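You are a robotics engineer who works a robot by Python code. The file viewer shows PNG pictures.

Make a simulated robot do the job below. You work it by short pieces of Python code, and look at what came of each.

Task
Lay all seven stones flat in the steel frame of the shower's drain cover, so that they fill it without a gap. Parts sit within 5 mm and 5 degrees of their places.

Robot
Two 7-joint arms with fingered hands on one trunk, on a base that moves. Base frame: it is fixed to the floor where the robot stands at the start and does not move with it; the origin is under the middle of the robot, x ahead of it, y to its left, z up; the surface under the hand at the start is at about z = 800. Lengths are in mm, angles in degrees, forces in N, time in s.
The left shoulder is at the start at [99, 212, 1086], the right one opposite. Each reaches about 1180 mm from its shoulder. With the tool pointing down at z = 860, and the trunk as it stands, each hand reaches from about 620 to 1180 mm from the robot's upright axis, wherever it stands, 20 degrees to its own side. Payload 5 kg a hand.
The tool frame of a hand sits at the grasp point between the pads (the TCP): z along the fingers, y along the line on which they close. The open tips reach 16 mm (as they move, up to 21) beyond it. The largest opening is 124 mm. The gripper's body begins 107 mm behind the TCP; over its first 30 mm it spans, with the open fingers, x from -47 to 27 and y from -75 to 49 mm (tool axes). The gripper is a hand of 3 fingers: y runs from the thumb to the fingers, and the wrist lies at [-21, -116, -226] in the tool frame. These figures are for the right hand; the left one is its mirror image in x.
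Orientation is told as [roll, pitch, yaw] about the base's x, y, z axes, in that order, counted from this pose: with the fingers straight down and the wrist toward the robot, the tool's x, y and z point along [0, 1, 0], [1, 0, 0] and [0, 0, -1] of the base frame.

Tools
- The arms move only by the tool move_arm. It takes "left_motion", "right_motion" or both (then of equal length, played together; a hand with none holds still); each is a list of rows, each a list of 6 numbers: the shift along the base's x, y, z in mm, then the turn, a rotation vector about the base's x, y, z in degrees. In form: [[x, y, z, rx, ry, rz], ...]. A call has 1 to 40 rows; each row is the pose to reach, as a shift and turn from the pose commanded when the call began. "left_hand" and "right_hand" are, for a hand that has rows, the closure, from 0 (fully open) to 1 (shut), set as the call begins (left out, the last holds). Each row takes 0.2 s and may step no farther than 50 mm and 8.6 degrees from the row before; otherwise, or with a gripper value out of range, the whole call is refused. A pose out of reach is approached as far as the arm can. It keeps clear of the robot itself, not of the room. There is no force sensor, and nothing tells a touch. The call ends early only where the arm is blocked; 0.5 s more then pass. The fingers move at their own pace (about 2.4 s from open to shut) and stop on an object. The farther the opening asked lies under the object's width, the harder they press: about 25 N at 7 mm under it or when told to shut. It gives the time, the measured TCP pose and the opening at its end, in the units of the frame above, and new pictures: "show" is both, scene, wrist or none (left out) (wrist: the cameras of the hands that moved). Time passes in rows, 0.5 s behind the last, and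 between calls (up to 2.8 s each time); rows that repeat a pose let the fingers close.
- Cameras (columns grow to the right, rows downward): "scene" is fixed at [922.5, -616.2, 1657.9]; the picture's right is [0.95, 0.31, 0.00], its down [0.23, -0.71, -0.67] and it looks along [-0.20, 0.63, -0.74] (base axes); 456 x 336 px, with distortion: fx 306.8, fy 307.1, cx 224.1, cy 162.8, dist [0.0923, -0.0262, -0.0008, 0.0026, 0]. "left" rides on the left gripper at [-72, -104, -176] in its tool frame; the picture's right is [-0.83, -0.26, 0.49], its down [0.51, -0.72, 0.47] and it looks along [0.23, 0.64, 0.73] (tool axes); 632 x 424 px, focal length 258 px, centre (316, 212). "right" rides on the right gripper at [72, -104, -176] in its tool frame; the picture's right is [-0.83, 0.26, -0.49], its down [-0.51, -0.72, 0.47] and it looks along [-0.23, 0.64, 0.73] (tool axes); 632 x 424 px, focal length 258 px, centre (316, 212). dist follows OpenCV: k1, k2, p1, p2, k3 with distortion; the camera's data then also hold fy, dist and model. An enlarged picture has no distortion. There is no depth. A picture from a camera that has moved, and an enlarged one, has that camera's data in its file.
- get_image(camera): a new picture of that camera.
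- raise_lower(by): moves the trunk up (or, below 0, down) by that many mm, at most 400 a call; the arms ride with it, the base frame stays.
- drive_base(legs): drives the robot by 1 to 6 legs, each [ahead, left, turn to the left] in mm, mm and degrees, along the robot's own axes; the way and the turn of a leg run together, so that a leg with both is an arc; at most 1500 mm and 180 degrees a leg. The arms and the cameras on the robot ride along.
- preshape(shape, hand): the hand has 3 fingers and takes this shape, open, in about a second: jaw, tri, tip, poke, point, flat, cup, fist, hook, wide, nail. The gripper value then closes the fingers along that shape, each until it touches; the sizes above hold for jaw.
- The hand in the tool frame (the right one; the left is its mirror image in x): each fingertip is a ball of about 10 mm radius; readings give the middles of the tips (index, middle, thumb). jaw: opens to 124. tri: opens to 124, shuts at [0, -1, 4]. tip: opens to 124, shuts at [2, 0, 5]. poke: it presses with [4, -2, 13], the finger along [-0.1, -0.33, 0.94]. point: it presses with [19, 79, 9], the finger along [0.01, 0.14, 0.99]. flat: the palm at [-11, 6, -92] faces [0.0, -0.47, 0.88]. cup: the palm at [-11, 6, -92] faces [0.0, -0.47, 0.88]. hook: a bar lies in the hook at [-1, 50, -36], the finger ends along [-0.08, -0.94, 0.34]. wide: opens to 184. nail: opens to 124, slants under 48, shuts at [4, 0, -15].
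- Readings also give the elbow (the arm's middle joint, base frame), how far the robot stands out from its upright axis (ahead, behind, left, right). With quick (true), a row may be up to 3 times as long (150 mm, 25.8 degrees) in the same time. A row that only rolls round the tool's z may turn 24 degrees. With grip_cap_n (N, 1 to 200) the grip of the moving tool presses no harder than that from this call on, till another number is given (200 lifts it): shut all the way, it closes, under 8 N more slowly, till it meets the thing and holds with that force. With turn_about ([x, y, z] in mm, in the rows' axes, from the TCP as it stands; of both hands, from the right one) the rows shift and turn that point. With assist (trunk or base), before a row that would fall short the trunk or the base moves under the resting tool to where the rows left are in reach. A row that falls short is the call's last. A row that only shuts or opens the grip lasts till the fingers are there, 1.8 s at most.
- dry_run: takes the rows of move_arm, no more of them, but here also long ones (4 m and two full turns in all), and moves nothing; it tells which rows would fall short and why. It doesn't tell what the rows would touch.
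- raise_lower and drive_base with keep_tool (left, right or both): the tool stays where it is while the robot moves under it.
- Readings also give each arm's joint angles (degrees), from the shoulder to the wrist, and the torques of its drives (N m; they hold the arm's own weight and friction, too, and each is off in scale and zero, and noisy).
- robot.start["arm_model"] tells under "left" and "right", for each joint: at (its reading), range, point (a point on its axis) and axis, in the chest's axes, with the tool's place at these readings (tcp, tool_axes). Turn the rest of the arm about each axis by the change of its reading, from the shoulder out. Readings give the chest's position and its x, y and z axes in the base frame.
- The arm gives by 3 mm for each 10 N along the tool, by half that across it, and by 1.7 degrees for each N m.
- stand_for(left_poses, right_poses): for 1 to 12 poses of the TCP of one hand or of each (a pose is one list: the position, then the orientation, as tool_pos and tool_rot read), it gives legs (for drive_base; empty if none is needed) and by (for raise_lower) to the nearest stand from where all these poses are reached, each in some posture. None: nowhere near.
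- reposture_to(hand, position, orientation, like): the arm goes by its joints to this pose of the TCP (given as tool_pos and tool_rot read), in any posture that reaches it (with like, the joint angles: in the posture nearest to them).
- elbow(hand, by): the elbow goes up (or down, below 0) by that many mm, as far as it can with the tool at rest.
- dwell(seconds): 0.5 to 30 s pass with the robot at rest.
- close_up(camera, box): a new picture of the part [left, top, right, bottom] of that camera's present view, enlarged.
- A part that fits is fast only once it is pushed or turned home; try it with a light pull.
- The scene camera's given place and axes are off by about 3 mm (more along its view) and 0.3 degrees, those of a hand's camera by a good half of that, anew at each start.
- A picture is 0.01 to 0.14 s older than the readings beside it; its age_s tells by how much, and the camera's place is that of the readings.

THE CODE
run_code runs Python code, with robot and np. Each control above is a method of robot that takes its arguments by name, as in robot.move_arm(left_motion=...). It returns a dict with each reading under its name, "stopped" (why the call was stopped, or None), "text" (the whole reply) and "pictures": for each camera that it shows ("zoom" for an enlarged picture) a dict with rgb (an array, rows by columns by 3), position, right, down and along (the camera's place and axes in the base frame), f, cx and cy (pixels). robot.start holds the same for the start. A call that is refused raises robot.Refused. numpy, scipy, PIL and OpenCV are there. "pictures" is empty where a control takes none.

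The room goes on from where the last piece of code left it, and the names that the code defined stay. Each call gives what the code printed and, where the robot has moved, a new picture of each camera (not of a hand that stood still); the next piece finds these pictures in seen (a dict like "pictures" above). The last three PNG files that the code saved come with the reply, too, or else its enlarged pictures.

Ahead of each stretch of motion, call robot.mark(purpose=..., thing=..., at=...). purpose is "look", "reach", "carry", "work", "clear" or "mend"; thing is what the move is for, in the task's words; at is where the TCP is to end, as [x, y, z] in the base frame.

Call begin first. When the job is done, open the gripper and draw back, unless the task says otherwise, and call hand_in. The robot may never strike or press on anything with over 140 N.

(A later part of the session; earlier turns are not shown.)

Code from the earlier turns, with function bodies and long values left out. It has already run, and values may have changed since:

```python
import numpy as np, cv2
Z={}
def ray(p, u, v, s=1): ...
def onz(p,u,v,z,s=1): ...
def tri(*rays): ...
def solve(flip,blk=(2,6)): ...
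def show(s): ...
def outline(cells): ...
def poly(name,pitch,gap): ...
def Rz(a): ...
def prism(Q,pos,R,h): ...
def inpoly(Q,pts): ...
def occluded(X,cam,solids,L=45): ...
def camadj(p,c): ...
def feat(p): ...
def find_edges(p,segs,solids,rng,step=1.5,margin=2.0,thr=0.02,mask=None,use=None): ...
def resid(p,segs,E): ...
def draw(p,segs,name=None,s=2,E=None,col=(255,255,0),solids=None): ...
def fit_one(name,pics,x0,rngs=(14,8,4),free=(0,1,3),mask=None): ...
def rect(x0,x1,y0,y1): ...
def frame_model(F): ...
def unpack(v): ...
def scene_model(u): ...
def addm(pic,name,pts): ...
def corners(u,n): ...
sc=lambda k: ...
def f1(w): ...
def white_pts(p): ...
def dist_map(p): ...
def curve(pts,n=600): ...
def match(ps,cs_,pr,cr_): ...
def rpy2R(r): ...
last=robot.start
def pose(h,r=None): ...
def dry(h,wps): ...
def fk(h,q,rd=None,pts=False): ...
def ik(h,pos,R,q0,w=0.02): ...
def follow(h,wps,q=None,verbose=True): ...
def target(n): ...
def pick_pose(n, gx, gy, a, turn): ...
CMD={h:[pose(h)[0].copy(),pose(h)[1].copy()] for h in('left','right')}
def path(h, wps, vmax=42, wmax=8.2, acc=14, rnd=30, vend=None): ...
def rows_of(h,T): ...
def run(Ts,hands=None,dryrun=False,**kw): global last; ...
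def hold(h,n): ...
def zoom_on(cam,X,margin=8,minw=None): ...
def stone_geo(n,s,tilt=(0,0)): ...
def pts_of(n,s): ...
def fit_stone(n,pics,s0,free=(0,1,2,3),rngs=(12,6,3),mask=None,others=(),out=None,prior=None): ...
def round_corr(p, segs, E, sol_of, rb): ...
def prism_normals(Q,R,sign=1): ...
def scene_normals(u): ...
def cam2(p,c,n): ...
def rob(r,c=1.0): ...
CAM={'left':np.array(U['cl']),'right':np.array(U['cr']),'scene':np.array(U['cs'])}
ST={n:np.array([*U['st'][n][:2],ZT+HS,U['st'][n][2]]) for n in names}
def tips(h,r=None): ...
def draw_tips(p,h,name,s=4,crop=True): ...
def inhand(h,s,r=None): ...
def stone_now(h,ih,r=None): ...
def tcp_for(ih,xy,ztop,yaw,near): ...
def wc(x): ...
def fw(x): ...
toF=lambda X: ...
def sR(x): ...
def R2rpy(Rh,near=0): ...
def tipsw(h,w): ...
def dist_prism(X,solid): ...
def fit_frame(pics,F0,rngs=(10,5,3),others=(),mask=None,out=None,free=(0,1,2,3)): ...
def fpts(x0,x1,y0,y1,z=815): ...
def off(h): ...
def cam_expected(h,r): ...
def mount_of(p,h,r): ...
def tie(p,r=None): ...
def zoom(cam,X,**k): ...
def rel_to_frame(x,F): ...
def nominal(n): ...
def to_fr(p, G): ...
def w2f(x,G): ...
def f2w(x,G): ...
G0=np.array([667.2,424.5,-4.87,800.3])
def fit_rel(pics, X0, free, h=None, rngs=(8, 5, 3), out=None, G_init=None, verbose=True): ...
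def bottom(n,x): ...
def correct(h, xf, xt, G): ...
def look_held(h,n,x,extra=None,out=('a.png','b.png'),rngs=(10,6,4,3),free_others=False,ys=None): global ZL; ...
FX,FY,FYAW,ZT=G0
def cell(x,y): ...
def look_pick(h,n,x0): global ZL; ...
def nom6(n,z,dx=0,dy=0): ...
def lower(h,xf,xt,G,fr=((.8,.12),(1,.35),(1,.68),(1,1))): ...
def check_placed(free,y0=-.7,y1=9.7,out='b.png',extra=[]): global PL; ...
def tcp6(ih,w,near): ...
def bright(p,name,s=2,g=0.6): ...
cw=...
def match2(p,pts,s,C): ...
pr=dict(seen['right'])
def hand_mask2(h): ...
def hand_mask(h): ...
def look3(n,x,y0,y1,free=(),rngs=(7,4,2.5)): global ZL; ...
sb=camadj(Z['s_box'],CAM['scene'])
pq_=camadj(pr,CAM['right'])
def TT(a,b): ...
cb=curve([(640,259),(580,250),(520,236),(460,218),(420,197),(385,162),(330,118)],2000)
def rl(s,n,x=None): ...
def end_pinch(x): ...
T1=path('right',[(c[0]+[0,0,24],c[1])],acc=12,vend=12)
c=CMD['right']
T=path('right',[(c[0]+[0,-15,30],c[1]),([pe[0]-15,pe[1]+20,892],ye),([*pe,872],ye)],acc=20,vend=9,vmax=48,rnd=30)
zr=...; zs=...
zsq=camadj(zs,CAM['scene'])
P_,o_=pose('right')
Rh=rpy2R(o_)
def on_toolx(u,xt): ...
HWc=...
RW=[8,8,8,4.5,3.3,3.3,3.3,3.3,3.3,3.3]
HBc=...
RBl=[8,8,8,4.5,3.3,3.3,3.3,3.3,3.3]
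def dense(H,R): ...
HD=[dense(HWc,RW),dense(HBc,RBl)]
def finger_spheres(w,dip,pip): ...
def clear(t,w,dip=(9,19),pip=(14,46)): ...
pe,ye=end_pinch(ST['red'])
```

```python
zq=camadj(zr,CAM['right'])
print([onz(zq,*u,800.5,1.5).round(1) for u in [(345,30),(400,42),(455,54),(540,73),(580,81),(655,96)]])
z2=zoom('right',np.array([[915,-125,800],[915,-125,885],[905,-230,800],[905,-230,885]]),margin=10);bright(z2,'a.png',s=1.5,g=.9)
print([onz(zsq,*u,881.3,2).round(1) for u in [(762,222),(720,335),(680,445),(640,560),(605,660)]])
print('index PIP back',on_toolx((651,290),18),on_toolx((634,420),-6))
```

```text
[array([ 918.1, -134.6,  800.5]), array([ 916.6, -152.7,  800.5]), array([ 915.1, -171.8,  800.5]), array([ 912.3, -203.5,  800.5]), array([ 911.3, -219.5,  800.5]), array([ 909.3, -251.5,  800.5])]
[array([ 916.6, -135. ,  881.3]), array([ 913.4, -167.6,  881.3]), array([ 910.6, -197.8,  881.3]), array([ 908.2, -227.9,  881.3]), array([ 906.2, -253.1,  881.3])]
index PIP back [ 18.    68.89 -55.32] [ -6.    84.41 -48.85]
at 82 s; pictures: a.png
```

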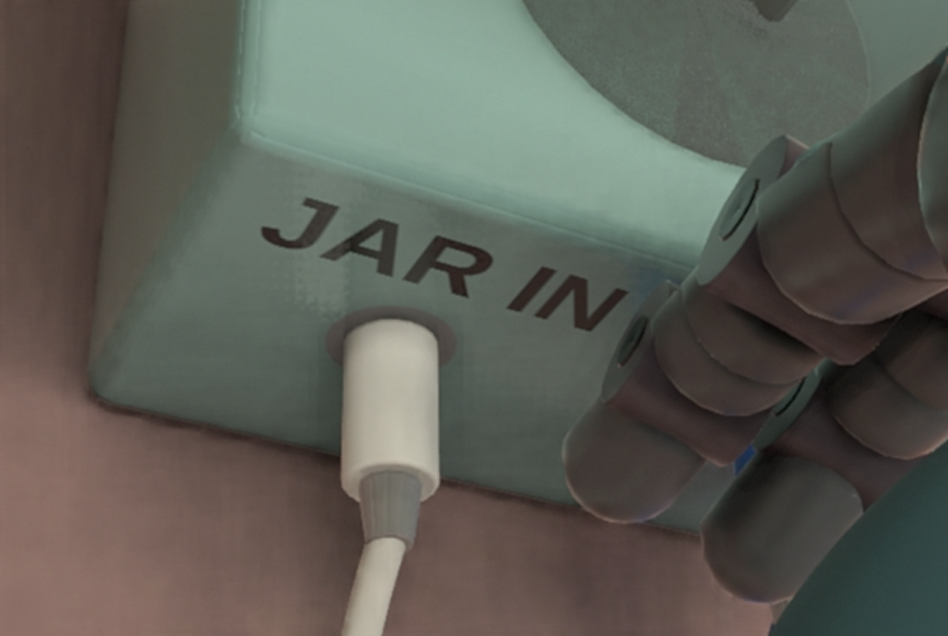

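```python
T=path('right',[([pe[0],pe[1]+0.3,816.4],ye)],acc=9,vend=5,vmax=16,wmax=3)
robot.mark(purpose='reach',thing='red stone',at=[*map(float,pe),817])
run({'right':T});print(tips('right'),last['right_joint torques'])
tl=(tips('right')-ST['red'][:3])@Rz(ST['red'][3]);print(tl)
if last['stopped'] is None and abs(last['right_tool_pos'][2]-816.8)<2:
    run({'right':hold('right',2)},{'right':1-78/124},grip_cap_n=6);print(tips('right'))
    xr=look_pick('right','red',ST['red'])
```

```text
right cmd [ 827.5  -172.96  816.4     0.      0.    -26.19] is [826.3, -173.0, 816.1] [-0.2, 0.4, -26.0] w 93.1 tips [[9.0, 56.0, 6.4], [-16.0, 56.1, 4.5], [0.6, -57.0, 3.5]] q [123.7, 42.8, -93.0, 104.1, -129.4, 85.4, -89.7]
t 83.6 stopped None
[[ 880.53 -189.46  809.28]
 [ 869.67 -211.97  811.26]
 [ 775.31 -147.47  813.  ]] [35.49, 2.13, 18.91, 1.68, -1.32, -0.2, -0.08]
[[ 55.44  -1.41  -4.02]
 [ 52.16 -26.19  -2.04]
 [-57.63   5.61  -0.3 ]]
right cmd [ 827.5  -172.96  816.4     0.      0.    -26.19] is [826.4, -173.1, 816.0] [-0.1, 0.4, -26.0] w 76.9 tips [[9.7, 52.1, 4.8], [-16.1, 45.6, 4.8], [-0.1, -47.8, 4.4]] q [123.7, 42.9, -92.9, 104.1, -129.4, 85.4, -89.7]
t 85.3 stopped None
[[ 877.44 -187.21  810.82]
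 [ 860.29 -207.55  810.91]
 [ 783.36 -152.23  811.93]]
red fit [ 830.57 -173.73  811.13  -17.91    0.      0.  ] moved [ 2.27 -2.93 -2.17  0.29  0.    0.  ] med res 0.21 n 239 inl 182
tips in stone [[48.7, 1.6, -0.3], [38.7, -23.0, -0.2], [-51.5, 5.9, 0.8]]
at 85 s; pictures: scene, right, a.png, b.png
```

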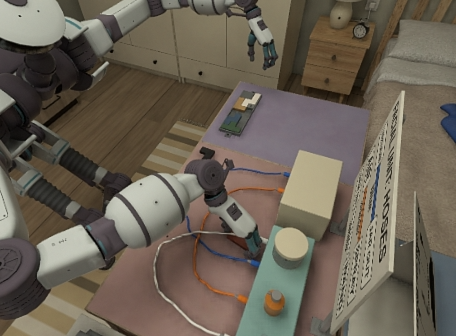

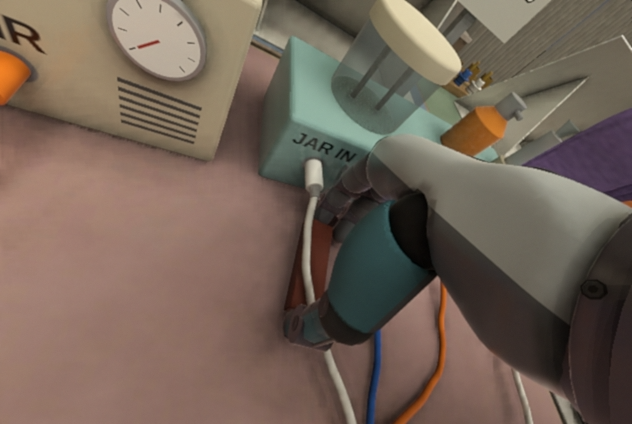

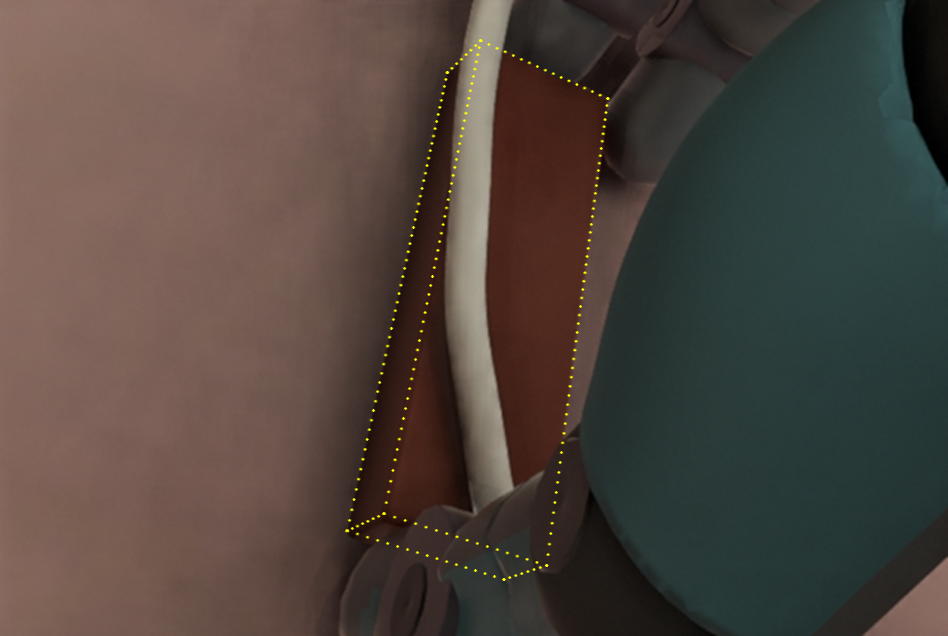

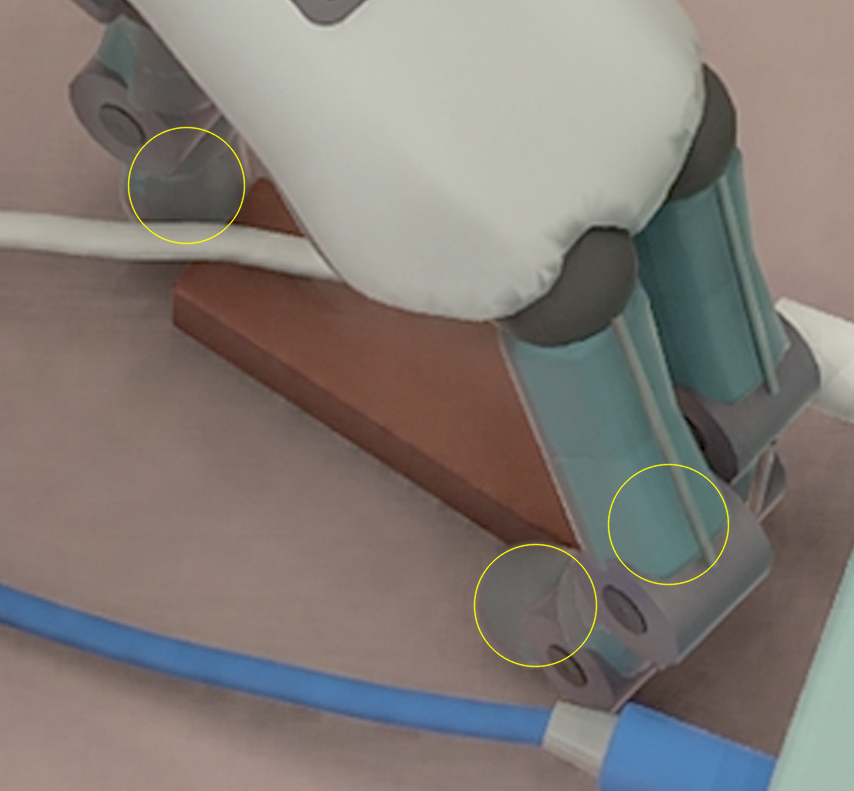

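```python
xr=fit_stone('red',ZL,ST['red'],free=(0,1,3),rngs=(12,8,5,3),mask=hand_mask('right'))
IH=inhand('right',xr);tp=np.array(last['right_fingertips'])
def finger_spheres(w,dip,pip):
    t=tp if w is None else tipsw('right',w);S=[]
    for k in range(3):
        r=9.5 if k<2 else 10.5
        a=t[k];b=a+[0,dip[0],-dip[1]] if k<2 else a+[0,-6,-24];c=a+[0,pip[0],-pip[1]] if k<2 else a+[0,-2,-55]
        for u in np.linspace(0,1,5): S+=[(k,a+(b-a)*u,r+u*2.5),(k,b+(c-b)*u,r+2.5+u)]
    return S
P_,o_=pose('right');i0=tips('right')[0];o=off('right')
n=12;v=np.minimum(np.minimum(np.arange(1,n+1),np.arange(n,0,-1)),3.);s=np.cumsum(v)/v.sum()
T=[]
for u in s:
    yaw=CMD['right'][1][2]-57*u;ix=i0+(np.array([832,-181.0,i0[2]])-i0)*u+[0,-1.5*np.sin(np.pi*u),0.5]
    Rh=rpy2R([o_[0],o_[1],yaw+o_[2]-CMD['right'][1][2]]);P=ix-Rh@tp[0]
    T.append(np.r_[P-o,0,0,yaw]);print(T[-1].round(1),clear(np.r_[P,0,0,yaw],None,(11,15),(18,55)),(P+Rh@IH[0]).round(1))
T=np.array(T)
```

```text
red fit [ 829.28 -172.43  813.3   -17.85    0.      0.  ] moved [ 0.98 -1.63  0.    0.35  0.    0.  ] med res 0.56 n 235 inl 134
[ 826.5 -171.2  816.9    0.     0.   -28.1] [[7.6, 26.7, 5.3], [30.4, 7.8, 21.1], [3.1, 69.8, 99.0]] [ 828.3 -170.8  813.8]
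[ 824.6 -167.8  816.9    0.     0.   -31.9] [[8.6, 25.7, 8.8], [31.5, 9.6, 26.1], [9.0, 75.7, 99.0]] [ 826.4 -167.6  813.8]
[ 822.2 -162.8  816.9    0.     0.   -37.6] [[10.3, 24.4, 14.3], [30.1, 11.1, 33.5], [17.6, 84.5, 99.0]] [ 824.1 -162.8  813.8]
[ 820.3 -157.9  816.9    0.     0.   -43.3] [[12.7, 23.8, 19.9], [27.5, 13.1, 40.8], [25.6, 93.0, 99.0]] [ 822.1 -158.3  813.8]
[ 818.8 -153.2  816.9    0.     0.   -49. ] [[15.0, 24.2, 25.7], [24.9, 14.7, 48.1], [33.0, 99.0, 99.0]] [ 820.6 -153.9  813.8]
[ 817.7 -148.7  816.9    0.     0.   -54.7] [[14.1, 25.4, 31.6], [22.1, 16.9, 55.4], [40.0, 99.0, 99.0]] [ 819.4 -149.6  813.8]
[ 817.  -144.4  816.9    0.     0.   -60.4] [[12.9, 26.1, 37.6], [19.0, 19.5, 62.5], [46.6, 99.0, 99.0]] [ 818.6 -145.6  813.8]
[ 816.6 -140.4  816.9    0.     0.   -66.1] [[11.6, 26.7, 43.8], [15.3, 22.5, 69.5], [52.4, 99.0, 99.0]] [ 818.2 -141.8  813.8]
[ 816.6 -136.6  816.9    0.     0.   -71.8] [[10.5, 27.6, 50.0], [11.4, 25.7, 76.4], [57.5, 99.0, 99.0]] [ 817.9 -138.4  813.8]
[ 816.7 -133.3  816.9    0.     0.   -77.5] [[9.5, 28.3, 56.4], [7.4, 28.9, 83.1], [61.7, 99.0, 99.0]] [ 818.  -135.3  813.8]
[ 817.  -131.3  816.9    0.     0.   -81.3] [[8.7, 28.8, 60.7], [4.7, 31.2, 87.4], [64.0, 99.0, 99.0]] [ 818.1 -133.4  813.8]
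[ 817.1 -130.4  816.9    0.     0.   -83.2] [[8.4, 29.1, 62.8], [3.4, 32.3, 89.5], [65.0, 99.0, 99.0]] [ 818.2 -132.6  813.8]
at 85 s; pictures: none, as the robot has not moved
```

```python
if run({'right':T},dryrun=True):
    robot.mark(purpose='work',thing='red stone, out from under the hose',at=list(map(float,T[-1][:3])))
    run({'right':T});print(tips('right'))
    s=stone_now('right',IH);s[2]=813.3
    zr=zoom('right',pts_of('red',s));zs=zoom('scene',np.r_[pts_of('red',s),tips('right')])
    xr=fit_stone('red',[zr],s[:4],free=(0,1,3),rngs=(16,8,5,3),mask=hand_mask('right'),out=['a.png']);draw_tips(zs,'right','b.png',s=3)
```

```text
12 rows: every row is in reach
right cmd [ 817.13 -130.37  816.9     0.      0.    -83.19] is [815.7, -130.0, 818.3] [0.2, 0.0, -83.1] w 78.1 tips [[9.7, 52.1, 4.8], [-16.0, 46.2, 4.8], [0.5, -49.1, 4.5]] q [133.3, 24.9, -106.0, 88.2, -104.4, 107.7, -36.2]
t 88.2 stopped None
[[ 831.61 -180.56  813.53]
 [ 805.38 -177.79  813.44]
 [ 810.31  -81.19  813.8 ]]
red fit [ 817.76 -132.98  813.3   -74.22    0.      0.  ] moved [-0.08 -0.9   0.    0.73  0.    0.  ] med res 0.24 n 235 inl 187
at 88 s; pictures: scene, right, a.png, b.png
```

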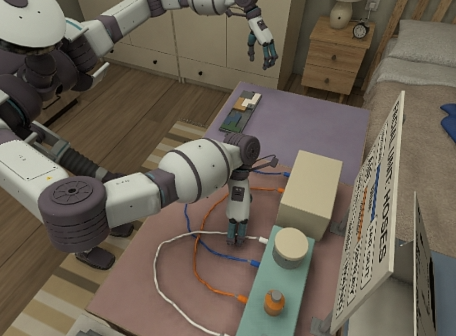

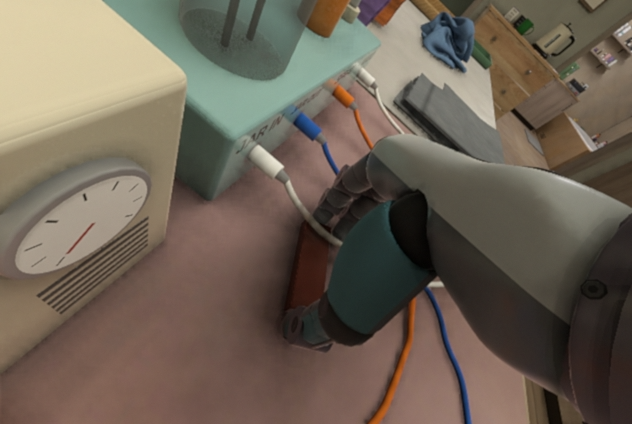

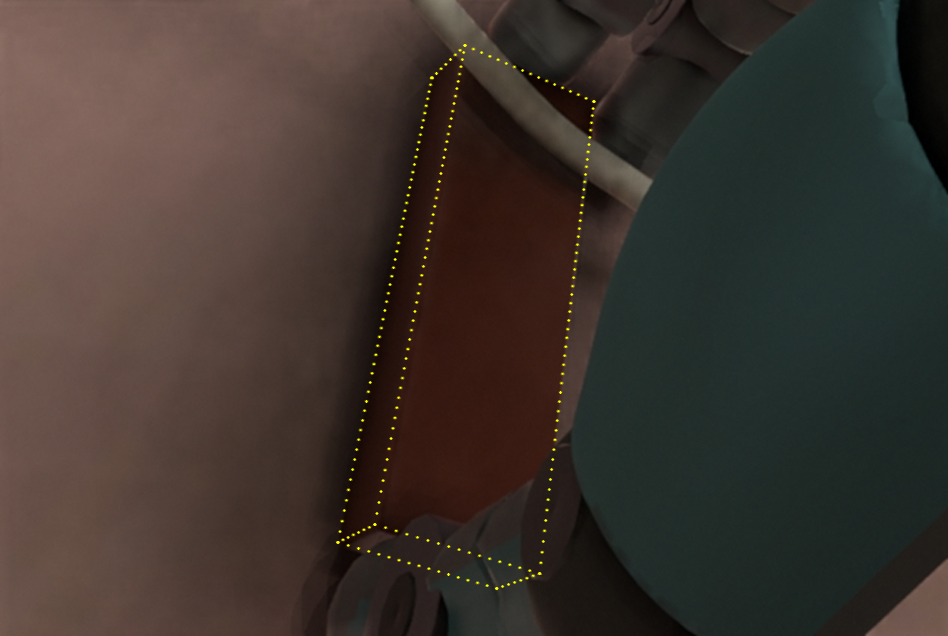

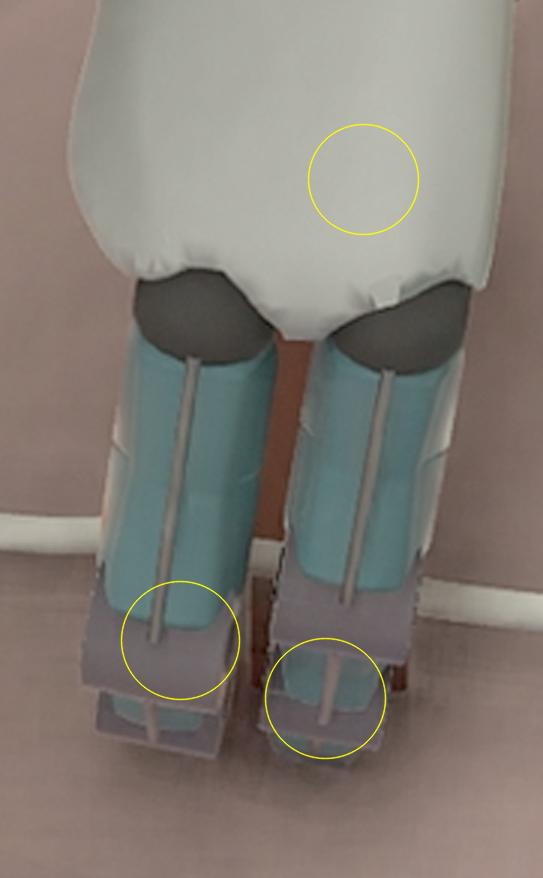

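```python
ST['red']=xr[:4].copy()
c=CMD['right']
T=np.r_[hold('right',1),path('right',[(c[0]+[0,-1,24],c[1])],acc=12,vend=12)]
robot.mark(purpose='clear',thing='red stone',at=list(map(float,T[-1][:3])))
run({'right':T},{'right':1-92/124})
pr_=rl(-3,1.0);yr=ST['red'][3]+90
c=CMD['right']
T=path('right',[([815,-128,864],-62),([*pr_,864],-8),([*pr_,846],yr)],acc=14,vend=10,rnd=40)
for t in T: print(t.round(0),clear(t,60,(11,15),(18,55)))
if run({'right':T},dryrun=True):
    robot.mark(purpose='reach',thing='red stone',at=[*map(float,pr_),846])
    run({'right':T},{'right':1-41/124})
    zr=zoom('right',pts_of('red',ST['red']),margin=20)
    xr=fit_stone('red',[zr],ST['red'],free=(0,1,3),rngs=(12,8,5,3),mask=hand_mask('right'),out=['a.png'])
    zs=zoom('scene',np.r_[pts_of('red',ST['red']),tips('right')]);fit_stone('red',[zs],ST['red'],free=(0,1,3),rngs=(8,5,3),out=['b.png'])
```

```text
right cmd [ 817.13 -131.37  840.9     0.      0.    -83.19] is [816.9, -131.5, 840.0] [0.1, 0.0, -83.0] w 92.0 tips [[8.9, 56.0, 5.4], [-16.1, 54.6, 5.8], [-0.4, -56.9, 3.7]] q [138.0, 24.0, -110.6, 88.3, -99.9, 105.2, -36.4]
t 90.3 stopped None
[ 817. -131.  844.    0.    0.  -81.] [[7.6, 50.2, 63.9], [11.3, 49.1, 86.6], [60.3, 99.0, 99.0]]
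[ 816. -130.  850.    0.    0.  -75.] [[12.2, 54.5, 59.7], [16.4, 52.6, 81.6], [62.7, 99.0, 99.0]]
[ 816. -129.  858.    0.    0.  -67.] [[18.5, 60.7, 53.8], [23.9, 57.7, 74.1], [66.2, 99.0, 99.0]]
[ 815. -128.  863.    0.    0.  -59.] [[21.8, 65.3, 48.0], [27.7, 60.9, 66.4], [67.5, 99.0, 99.0]]
[ 816. -128.  864.    0.    0.  -51.] [[21.3, 68.1, 42.3], [27.4, 60.5, 58.5], [65.6, 99.0, 99.0]]
[ 816. -129.  864.    0.    0.  -43.] [[20.9, 71.6, 37.4], [25.5, 60.7, 51.0], [62.6, 99.0, 99.0]]
[ 816. -129.  864.    0.    0.  -35.] [[21.6, 76.2, 33.5], [22.9, 61.8, 44.3], [59.2, 99.0, 99.0]]
[ 817. -129.  864.    0.    0.  -27.] [[23.6, 81.6, 30.6], [20.5, 64.0, 38.4], [55.7, 99.0, 99.0]]
[ 817. -129.  864.    0.    0.  -19.] [[26.3, 87.6, 28.8], [18.4, 67.6, 33.4], [51.9, 99.0, 99.0]]
[ 818. -130.  863.    0.    0.  -11.] [[29.8, 93.8, 28.2], [17.2, 72.2, 29.5], [47.6, 99.0, 99.0]]
[ 818. -130.  860.    0.    0.   -3.] [[32.9, 99.0, 29.0], [15.6, 77.0, 26.9], [41.4, 99.0, 99.0]]
[ 818. -130.  855.    0.    0.    4.] [[35.6, 99.0, 99.0], [14.8, 81.9, 25.7], [33.8, 93.4, 99.0]]
[ 818. -130.  850.    0.    0.   10.] [[38.0, 99.0, 99.0], [15.8, 86.0, 25.5], [27.9, 88.1, 99.0]]
[ 818. -130.  847.    0.    0.   14.] [[39.7, 99.0, 99.0], [17.2, 88.8, 25.8], [23.9, 84.7, 99.0]]
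[ 818. -130.  846.    0.    0.   16.] [[40.5, 99.0, 99.0], [18.0, 90.3, 26.0], [22.0, 83.0, 99.0]]
15 rows: every row is in reach
right cmd [ 817.91 -129.82  846.      0.      0.     15.78] is [818.5, -130.7, 847.1] [0.1, -0.1, 16.0] w 39.8 tips [[9.3, 30.3, 5.0], [-16.1, 30.6, 4.6], [0.5, -31.0, 3.8]] q [143.8, 44.4, -115.3, 105.6, -112.6, 49.5, -123.3]
t 93.7 stopped None
red fit [ 820.47 -132.71  813.3   -74.38    0.      0.  ] moved [ 2.71  0.26  0.   -0.16  0.    0.  ] med res 0.26 n 206 inl 196
red fit [ 818.88 -132.95  813.3   -74.2     0.      0.  ] moved [1.12 0.02 0.   0.02 0.   0.  ] med res 0.32 n 337 inl 325
at 94 s; pictures: scene, right, a.png, b.png
```

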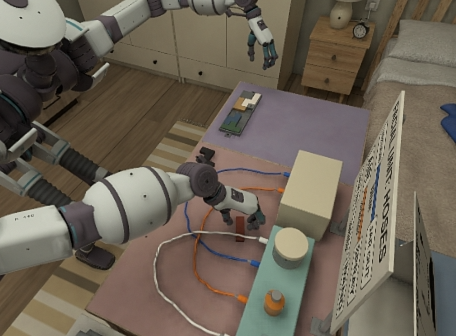

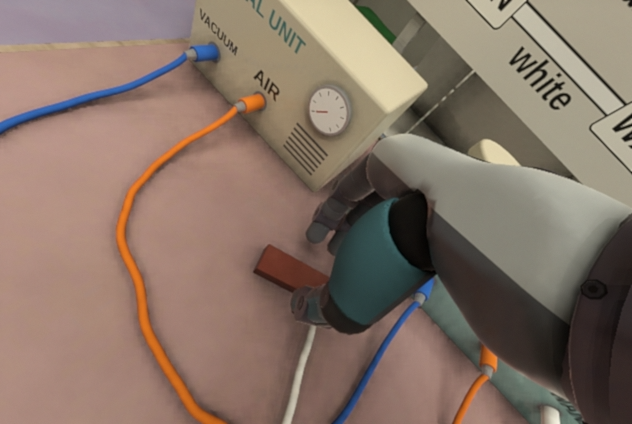

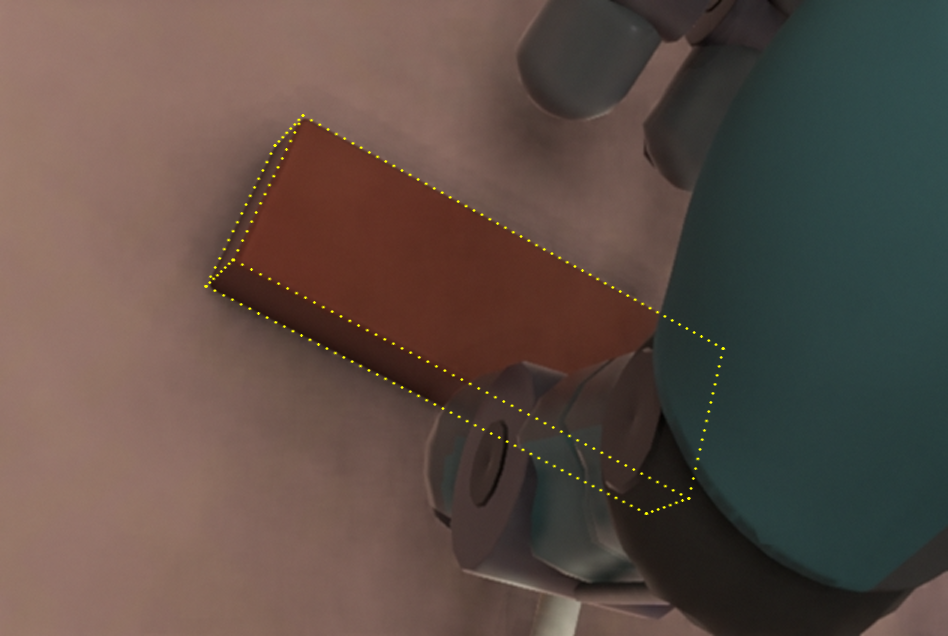

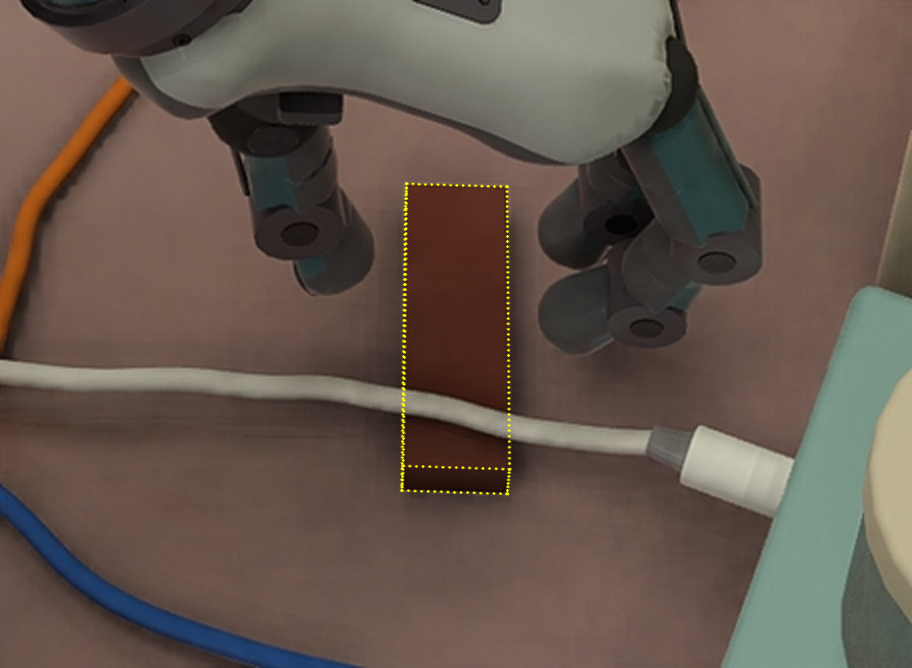

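```python
ST['red']=np.array([819.2,-132.9,813.3,-74.3])
pr_=rl(-3,0.8);yr=ST['red'][3]+90
T=path('right',[([*pr_,815.5],yr-0.2)],acc=10,vend=5)
robot.mark(purpose='reach',thing='red stone',at=[*map(float,pr_),816])
run({'right':T});print(tips('right'),last['right_joint torques'])
run({'right':hold('right',2)},{'right':1.0},grip_cap_n=6);print(tips('right'))
xr=look_pick('right','red',ST['red'])
```

```text
right cmd [ 819.16 -129.8   815.5     0.      0.     15.5 ] is [818.9, -129.6, 816.0] [-0.1, -0.1, 15.5] w 39.8 tips [[9.3, 30.3, 5.0], [-16.1, 30.6, 4.6], [0.5, -31.0, 3.8]] q [141.0, 43.9, -115.6, 105.1, -116.0, 48.6, -121.0]
t 94.9 stopped None
[[ 845.62 -112.55  811.04]
 [ 852.7  -136.94  811.48]
 [ 788.9  -137.41  812.15]] [33.17, -1.59, 17.68, -1.55, -0.8, -0.72, -0.04]
right cmd [ 819.16 -129.8   815.5     0.      0.     15.5 ] is [818.4, -128.9, 816.4] [-0.1, -0.1, 15.5] w 19.4 tips [[8.9, 19.7, 5.7], [-16.5, 20.1, 5.0], [0.3, -23.9, 4.5]] q [141.1, 44.0, -115.5, 105.1, -116.0, 48.6, -121.0]
t 95.8 stopped None
[[ 835.02 -115.07  810.72]
 [ 842.19 -139.43  811.46]
 [ 795.3  -135.    811.86]]
red fit [ 818.52 -132.02  811.7   -73.79    0.      0.  ] moved [-0.68  0.88 -1.6   0.51  0.    0.  ] med res 0.47 n 178 inl 141
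tips in stone [[-11.7, 20.6, -1.0], [13.7, 20.7, -0.2], [-3.6, -23.1, 0.2]]
at 96 s; pictures: scene, right, a.png, b.png
```

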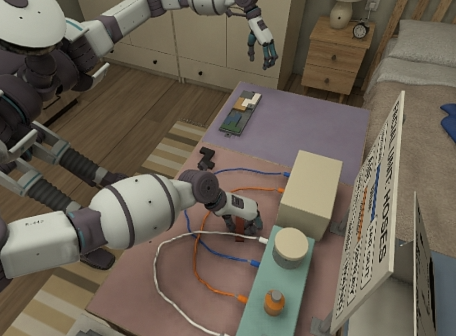

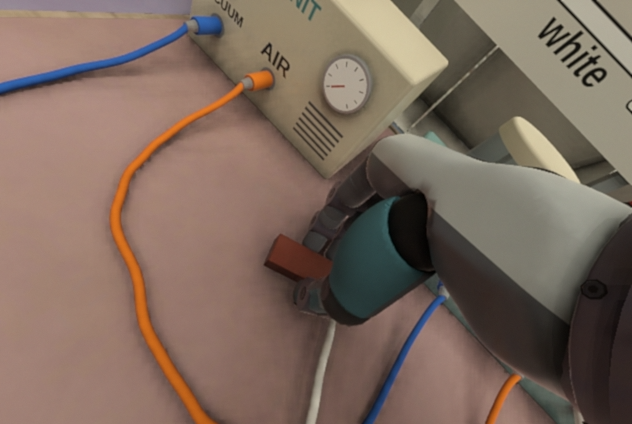

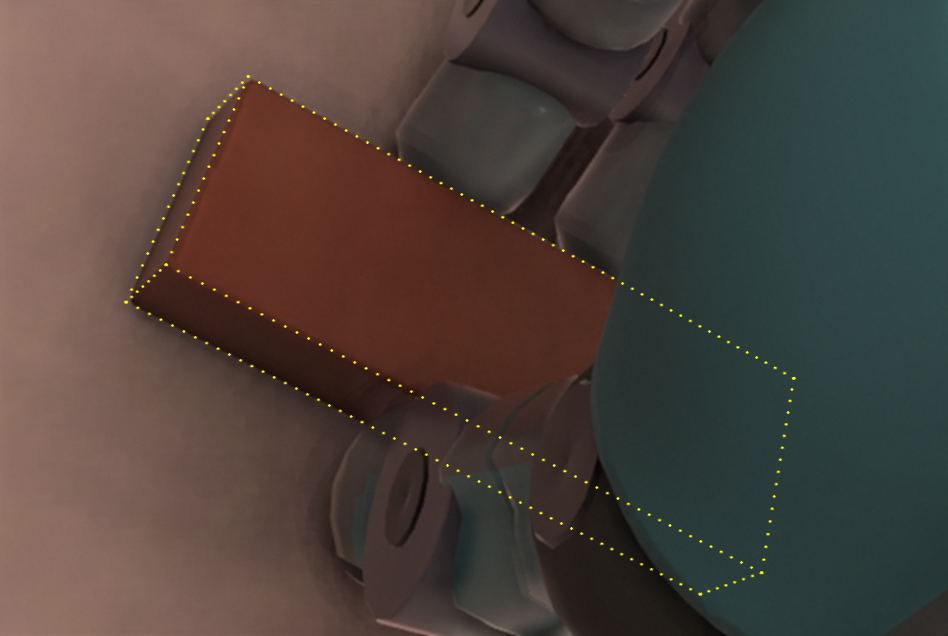

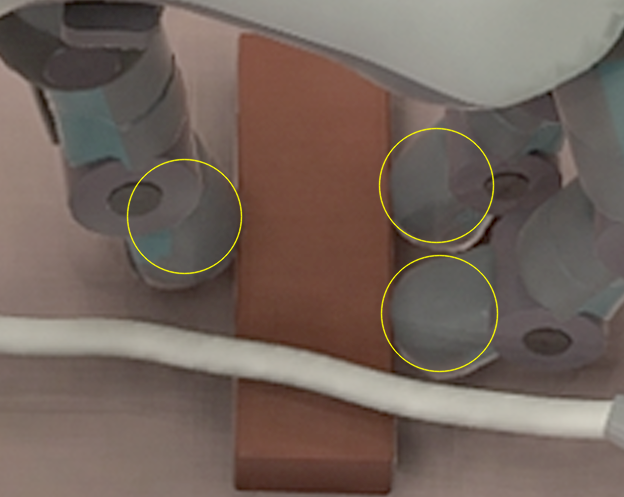

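```python
xr=fit_stone('red',ZL,ST['red'],free=(0,1,3),rngs=(12,8,5,3),mask=hand_mask('right'))
IH=inhand('right',xr)
c=CMD['right'];ax=-Rz(xr[3])[:,0]
T=path('right',[(c[0]+ax*4+[0,0,0.8],c[1]),(c[0]+ax*27+[0,0,1.2],c[1])],acc=4,vend=8,vmax=10,wmax=2,rnd=3)
robot.mark(purpose='work',thing='red stone, out from under the hose',at=list(map(float,T[-1][:3])))
run({'right':T})
s=stone_now('right',IH);zs=zoom('scene',np.r_[pts_of('red',s),tips('right')]);bright(zs,'c.png',g=.8)
print(np.array([g[0] for g in stone_geo('red',s)[0]])[:4])
```

```text
red fit [ 817.6  -131.96  813.3   -73.72    0.      0.  ] moved [-1.6   0.94  0.    0.58  0.    0.  ] med res 0.73 n 177 inl 138
right cmd [ 811.59 -103.88  816.7     0.      0.     15.5 ] is [812.9, -105.3, 817.8] [-0.2, -0.1, 15.5] w 22.5 tips [[8.1, 19.1, 4.8], [-16.5, 20.1, 5.0], [0.2, -23.3, 2.4]] q [140.3, 42.0, -114.8, 106.0, -117.7, 50.1, -117.7]
t 97.0 stopped None
[[ 787.72  -72.48  814.7 ]
 [ 810.87 -151.74  814.7 ]
 [ 836.49 -144.26  814.7 ]
 [ 813.34  -65.    814.7 ]]
at 97 s; pictures: scene, right, c.png
```

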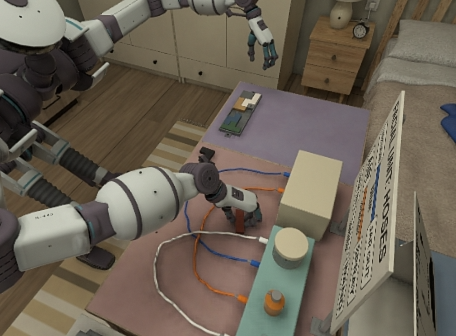

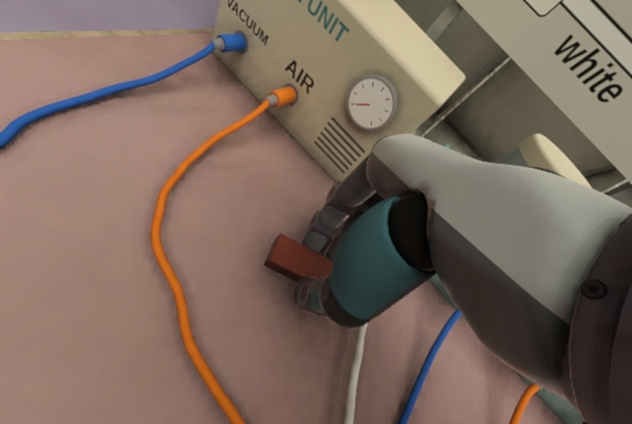

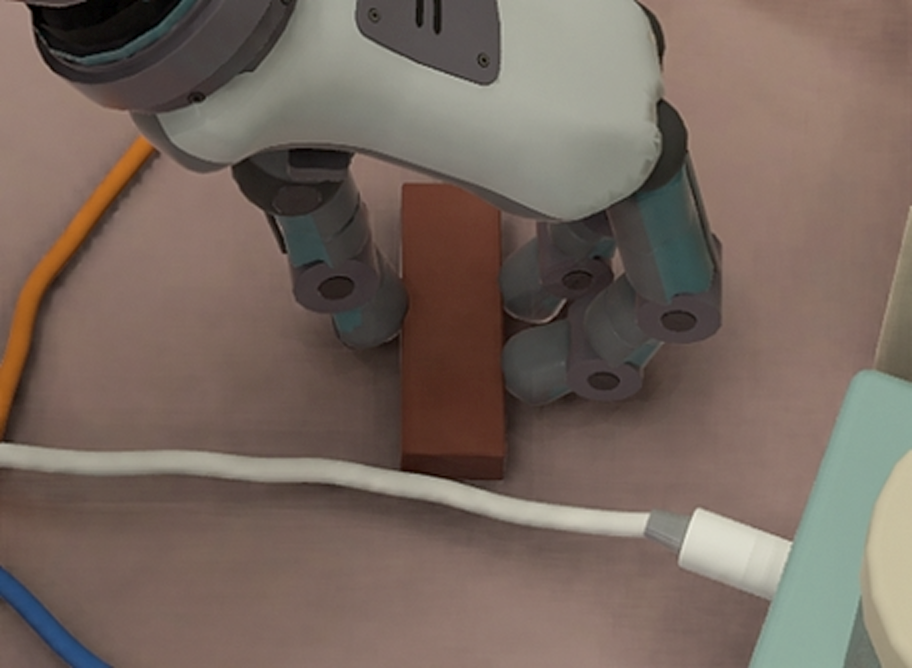

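```python
xt=nom6('red',35.0,-0.4,-0.3);xt[5]=3.5
s=stone_now('right',IH);print(s)
w=f2w(xt,G0);w[3]-=180
P,O=tcp6(IH,w,-5);print(P,O)
c=CMD['right']
T=path('right',[(c[0]+[-4,14,44],c[1]),([P[0],P[1]-10,858],O),(P,O)],acc=9,vend=9,vmax=48,rnd=25)
if run({'right':T},dryrun=True):
    robot.mark(purpose='carry',thing='red stone',at=list(map(float,P)))
    run({'right':T})
    G,X=look3('red',w2f(stone_now('right',IH),G0),-.7,5.5,rngs=(14,9,6,4,2.5))
```

```text
[ 812.1  -108.37  814.7   -73.72   -0.1    -0.03]
[690.72 354.82 838.3 ] [-0.15  3.4  -5.65]
15 rows: every row is in reach
right cmd [690.72 354.82 838.3   -0.15   3.4   -5.65] is [690.7, 355.7, 838.2] [-0.1, 3.4, -5.3] w 22.5 tips [[8.1, 19.1, 4.8], [-16.5, 20.1, 5.0], [0.2, -23.3, 2.4]] q [128.4, -9.5, -95.0, 82.4, -120.3, 89.7, -81.4]
t 100.5 stopped None
G {'left': array([666.15, 425.16,  -4.85, 800.5 ]), 'right': array([666.76, 425.3 ,  -4.92, 800.94]), 'scene': array([667.14, 424.35,  -4.89, 800.62])} med 0.4 5869
red [ 27.82 -69.84  35.47 -89.89   0.05   3.48] off nominal [-0.12  0.01] 0.11
red [[13.6, -28.6, 23.4], [13.8, -111.1, 23.3], [40.4, -111.1, 21.7], [40.3, -28.5, 21.8]]
tips in stone [[-10.5, 21.1, -2.9], [14.1, 21.9, -3.0], [-2.9, -21.4, -0.5]]
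at 100 s; pictures: scene, right, a.png, b.png, c.png
```

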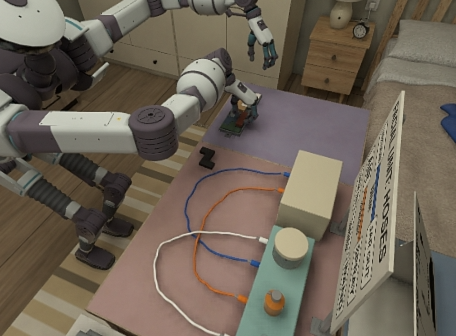

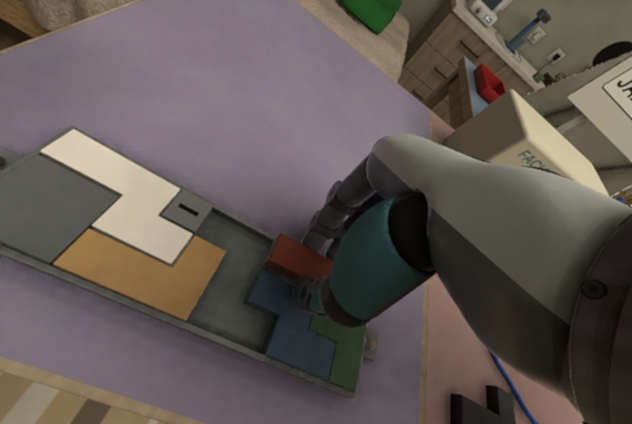

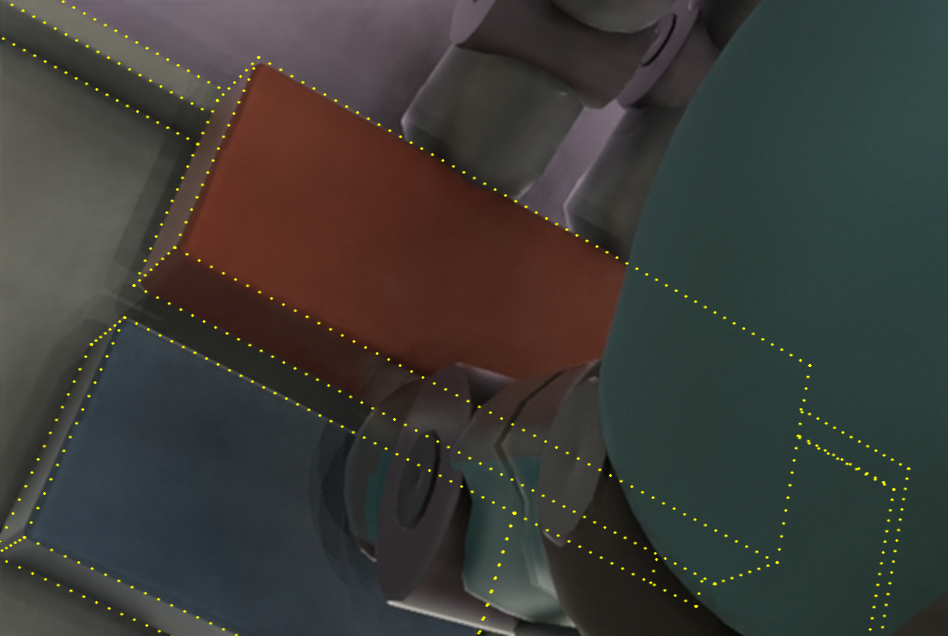

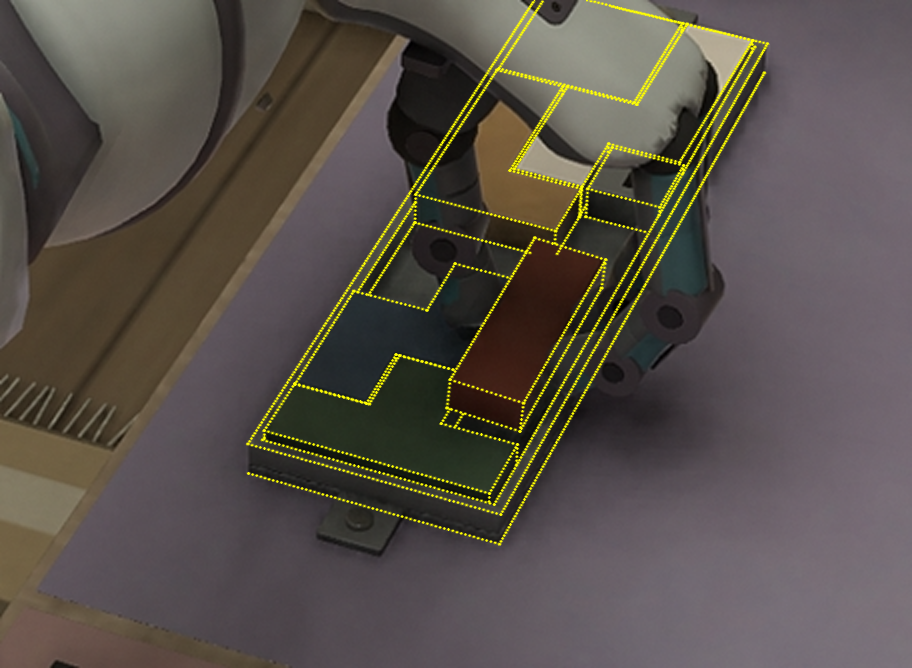

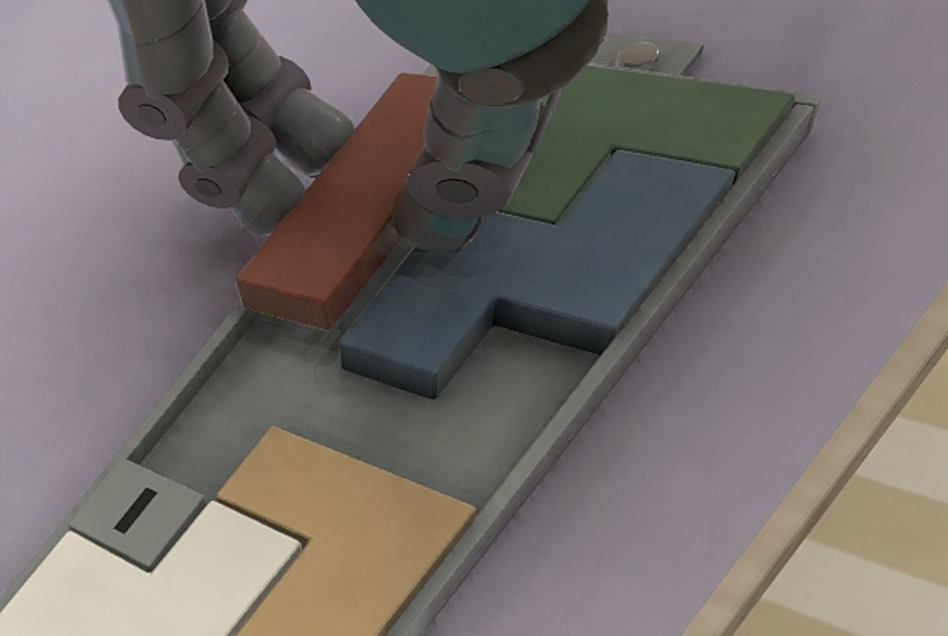

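```python
xt=np.array([28.2,-70.3,28.1,-90,0,3.5])
T=lower('right',X['red'],xt,G['right'],fr=((.8,.2),(1,.55),(1,.85),(1,1)))
robot.mark(purpose='carry',thing='red stone',at=list(map(float,T[-1][:3])))
run({'right':T})
G,X=look3('red',xt,-.7,5.5,rngs=(6,4,2.5))
```

```text
right cmd [691.06 354.32 830.92  -0.2    3.42  -5.76] is [691.4, 354.1, 832.4] [0.1, 3.3, -5.9] w 22.7 tips [[8.3, 18.6, 5.5], [-16.5, 21.2, 5.2], [-1.7, -22.7, 3.4]] q [124.7, -9.3, -92.4, 82.2, -124.2, 92.1, -82.5]
t 101.7 stopped None
G {'left': array([666.12, 425.18,  -4.83, 800.72]), 'right': array([666.75, 425.1 ,  -5.07, 801.38]), 'scene': array([667.19, 424.23,  -4.9 , 800.62])} med 0.4 5775
red [ 28.7  -71.87  29.45 -89.11   1.05   3.31] off nominal [ 0.76 -2.02] 0.89
red [[14.0, -30.6, 18.1], [15.3, -113.1, 16.5], [41.9, -112.7, 15.0], [40.7, -30.1, 16.6]]
tips in stone [[-11.0, 20.9, -4.0], [13.9, 22.8, -3.3], [-2.3, -20.7, -1.8]]
at 102 s; pictures: scene, right, a.png, b.png, c.png
```

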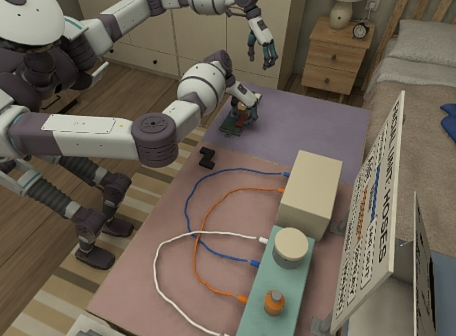

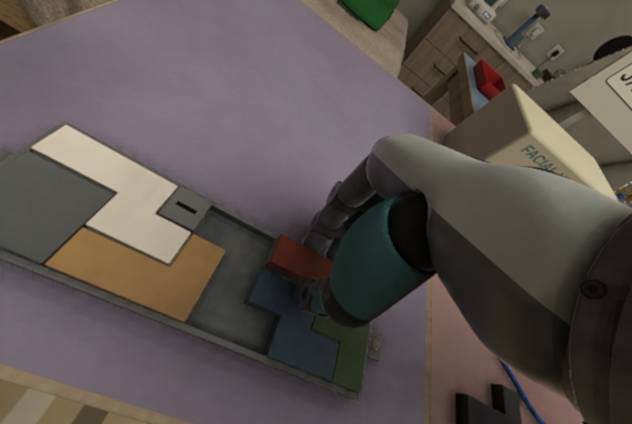

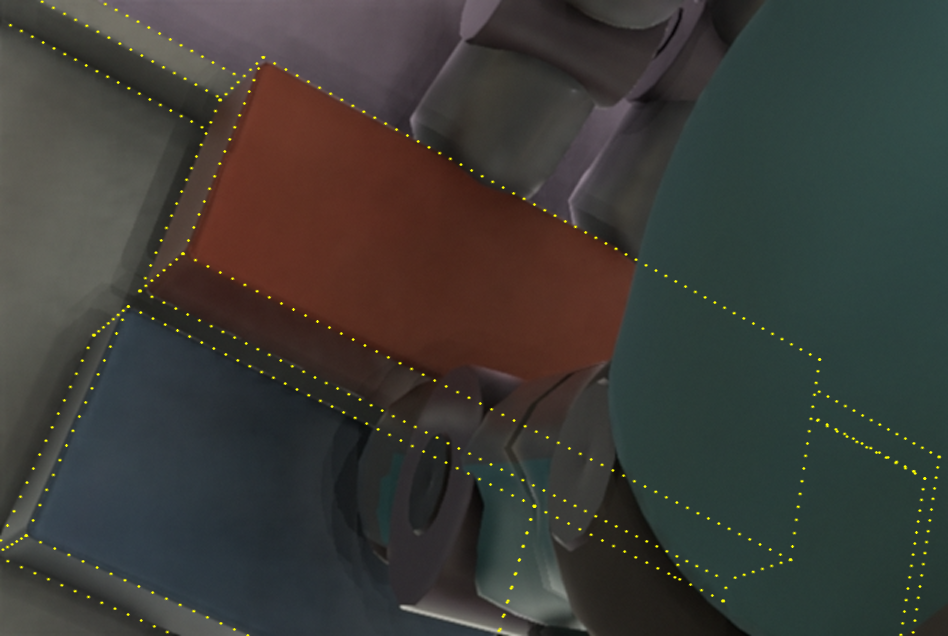

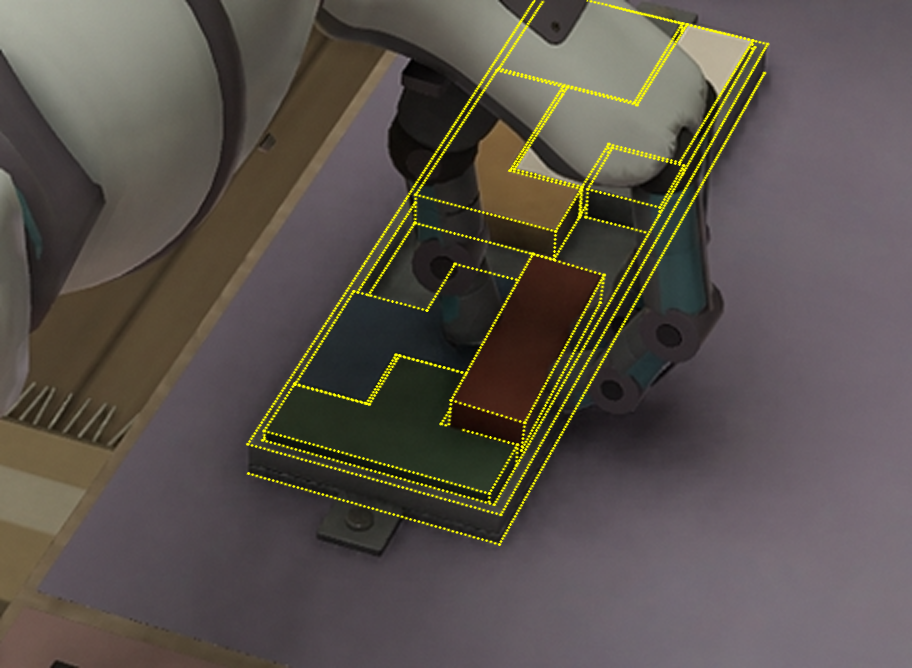

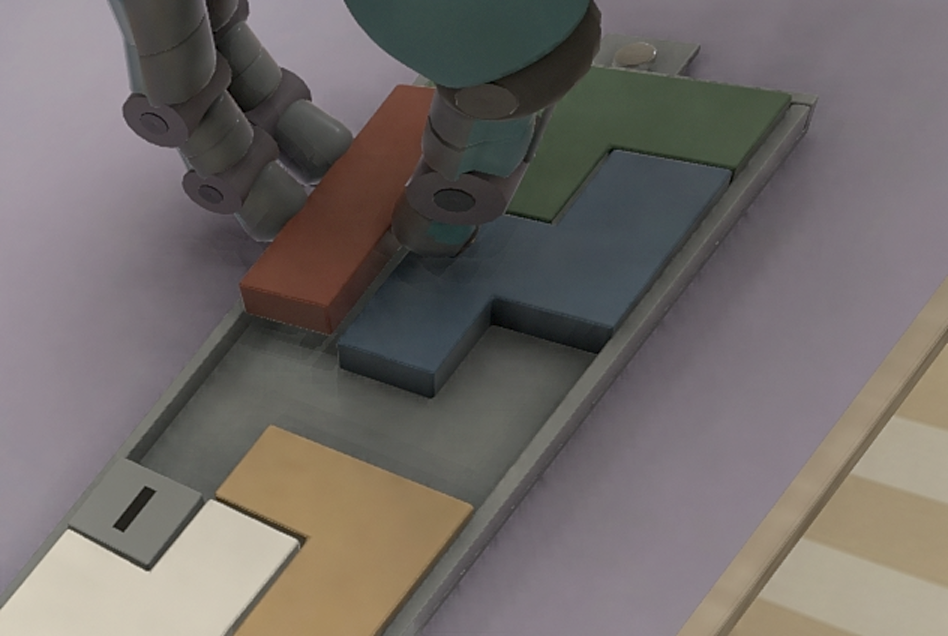

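```python
c=CMD['right'];ex=Rz(FYAW)[:,0];ey=Rz(FYAW)[:,1]
T=np.array([np.r_[c[0]-ex*0.3+ey*0.9+[0,0,1.2],c[1]]]*2)
robot.mark(purpose='carry',thing='red stone',at=list(map(float,T[-1][:3])))
run({'right':T})
G,X=look3('red',X['red']+[-.3,1,.2,-.4,-.5,0],-.7,5.5,rngs=(7,4,2.5))
```

```text
right cmd [690.84 355.25 832.12  -0.2    3.42  -5.76] is [691.1, 354.6, 832.8] [0.0, 3.4, -5.8] w 21.0 tips [[8.3, 18.6, 5.5], [-16.5, 21.2, 5.2], [0.4, -22.7, 3.0]] q [124.7, -9.4, -92.3, 82.2, -124.1, 92.1, -82.6]
t 102.2 stopped None
G {'left': array([666.2 , 425.1 ,  -4.83, 800.75]), 'right': array([666.58, 425.22,  -4.99, 801.37]), 'scene': array([667.21, 424.22,  -4.91, 800.62])} med 0.4 5789
red [ 28.52 -71.18  29.49 -89.99   0.03   3.12] off nominal [ 0.58 -1.33] 0.01
red [[14.5, -29.9, 17.3], [14.5, -112.5, 17.3], [41.2, -112.5, 15.8], [41.1, -29.9, 15.9]]
tips in stone [[-11.0, 20.6, -3.5], [13.8, 22.9, -3.3], [-3.7, -20.8, -0.8]]
at 102 s; pictures: scene, a.png, b.png, c.png
```

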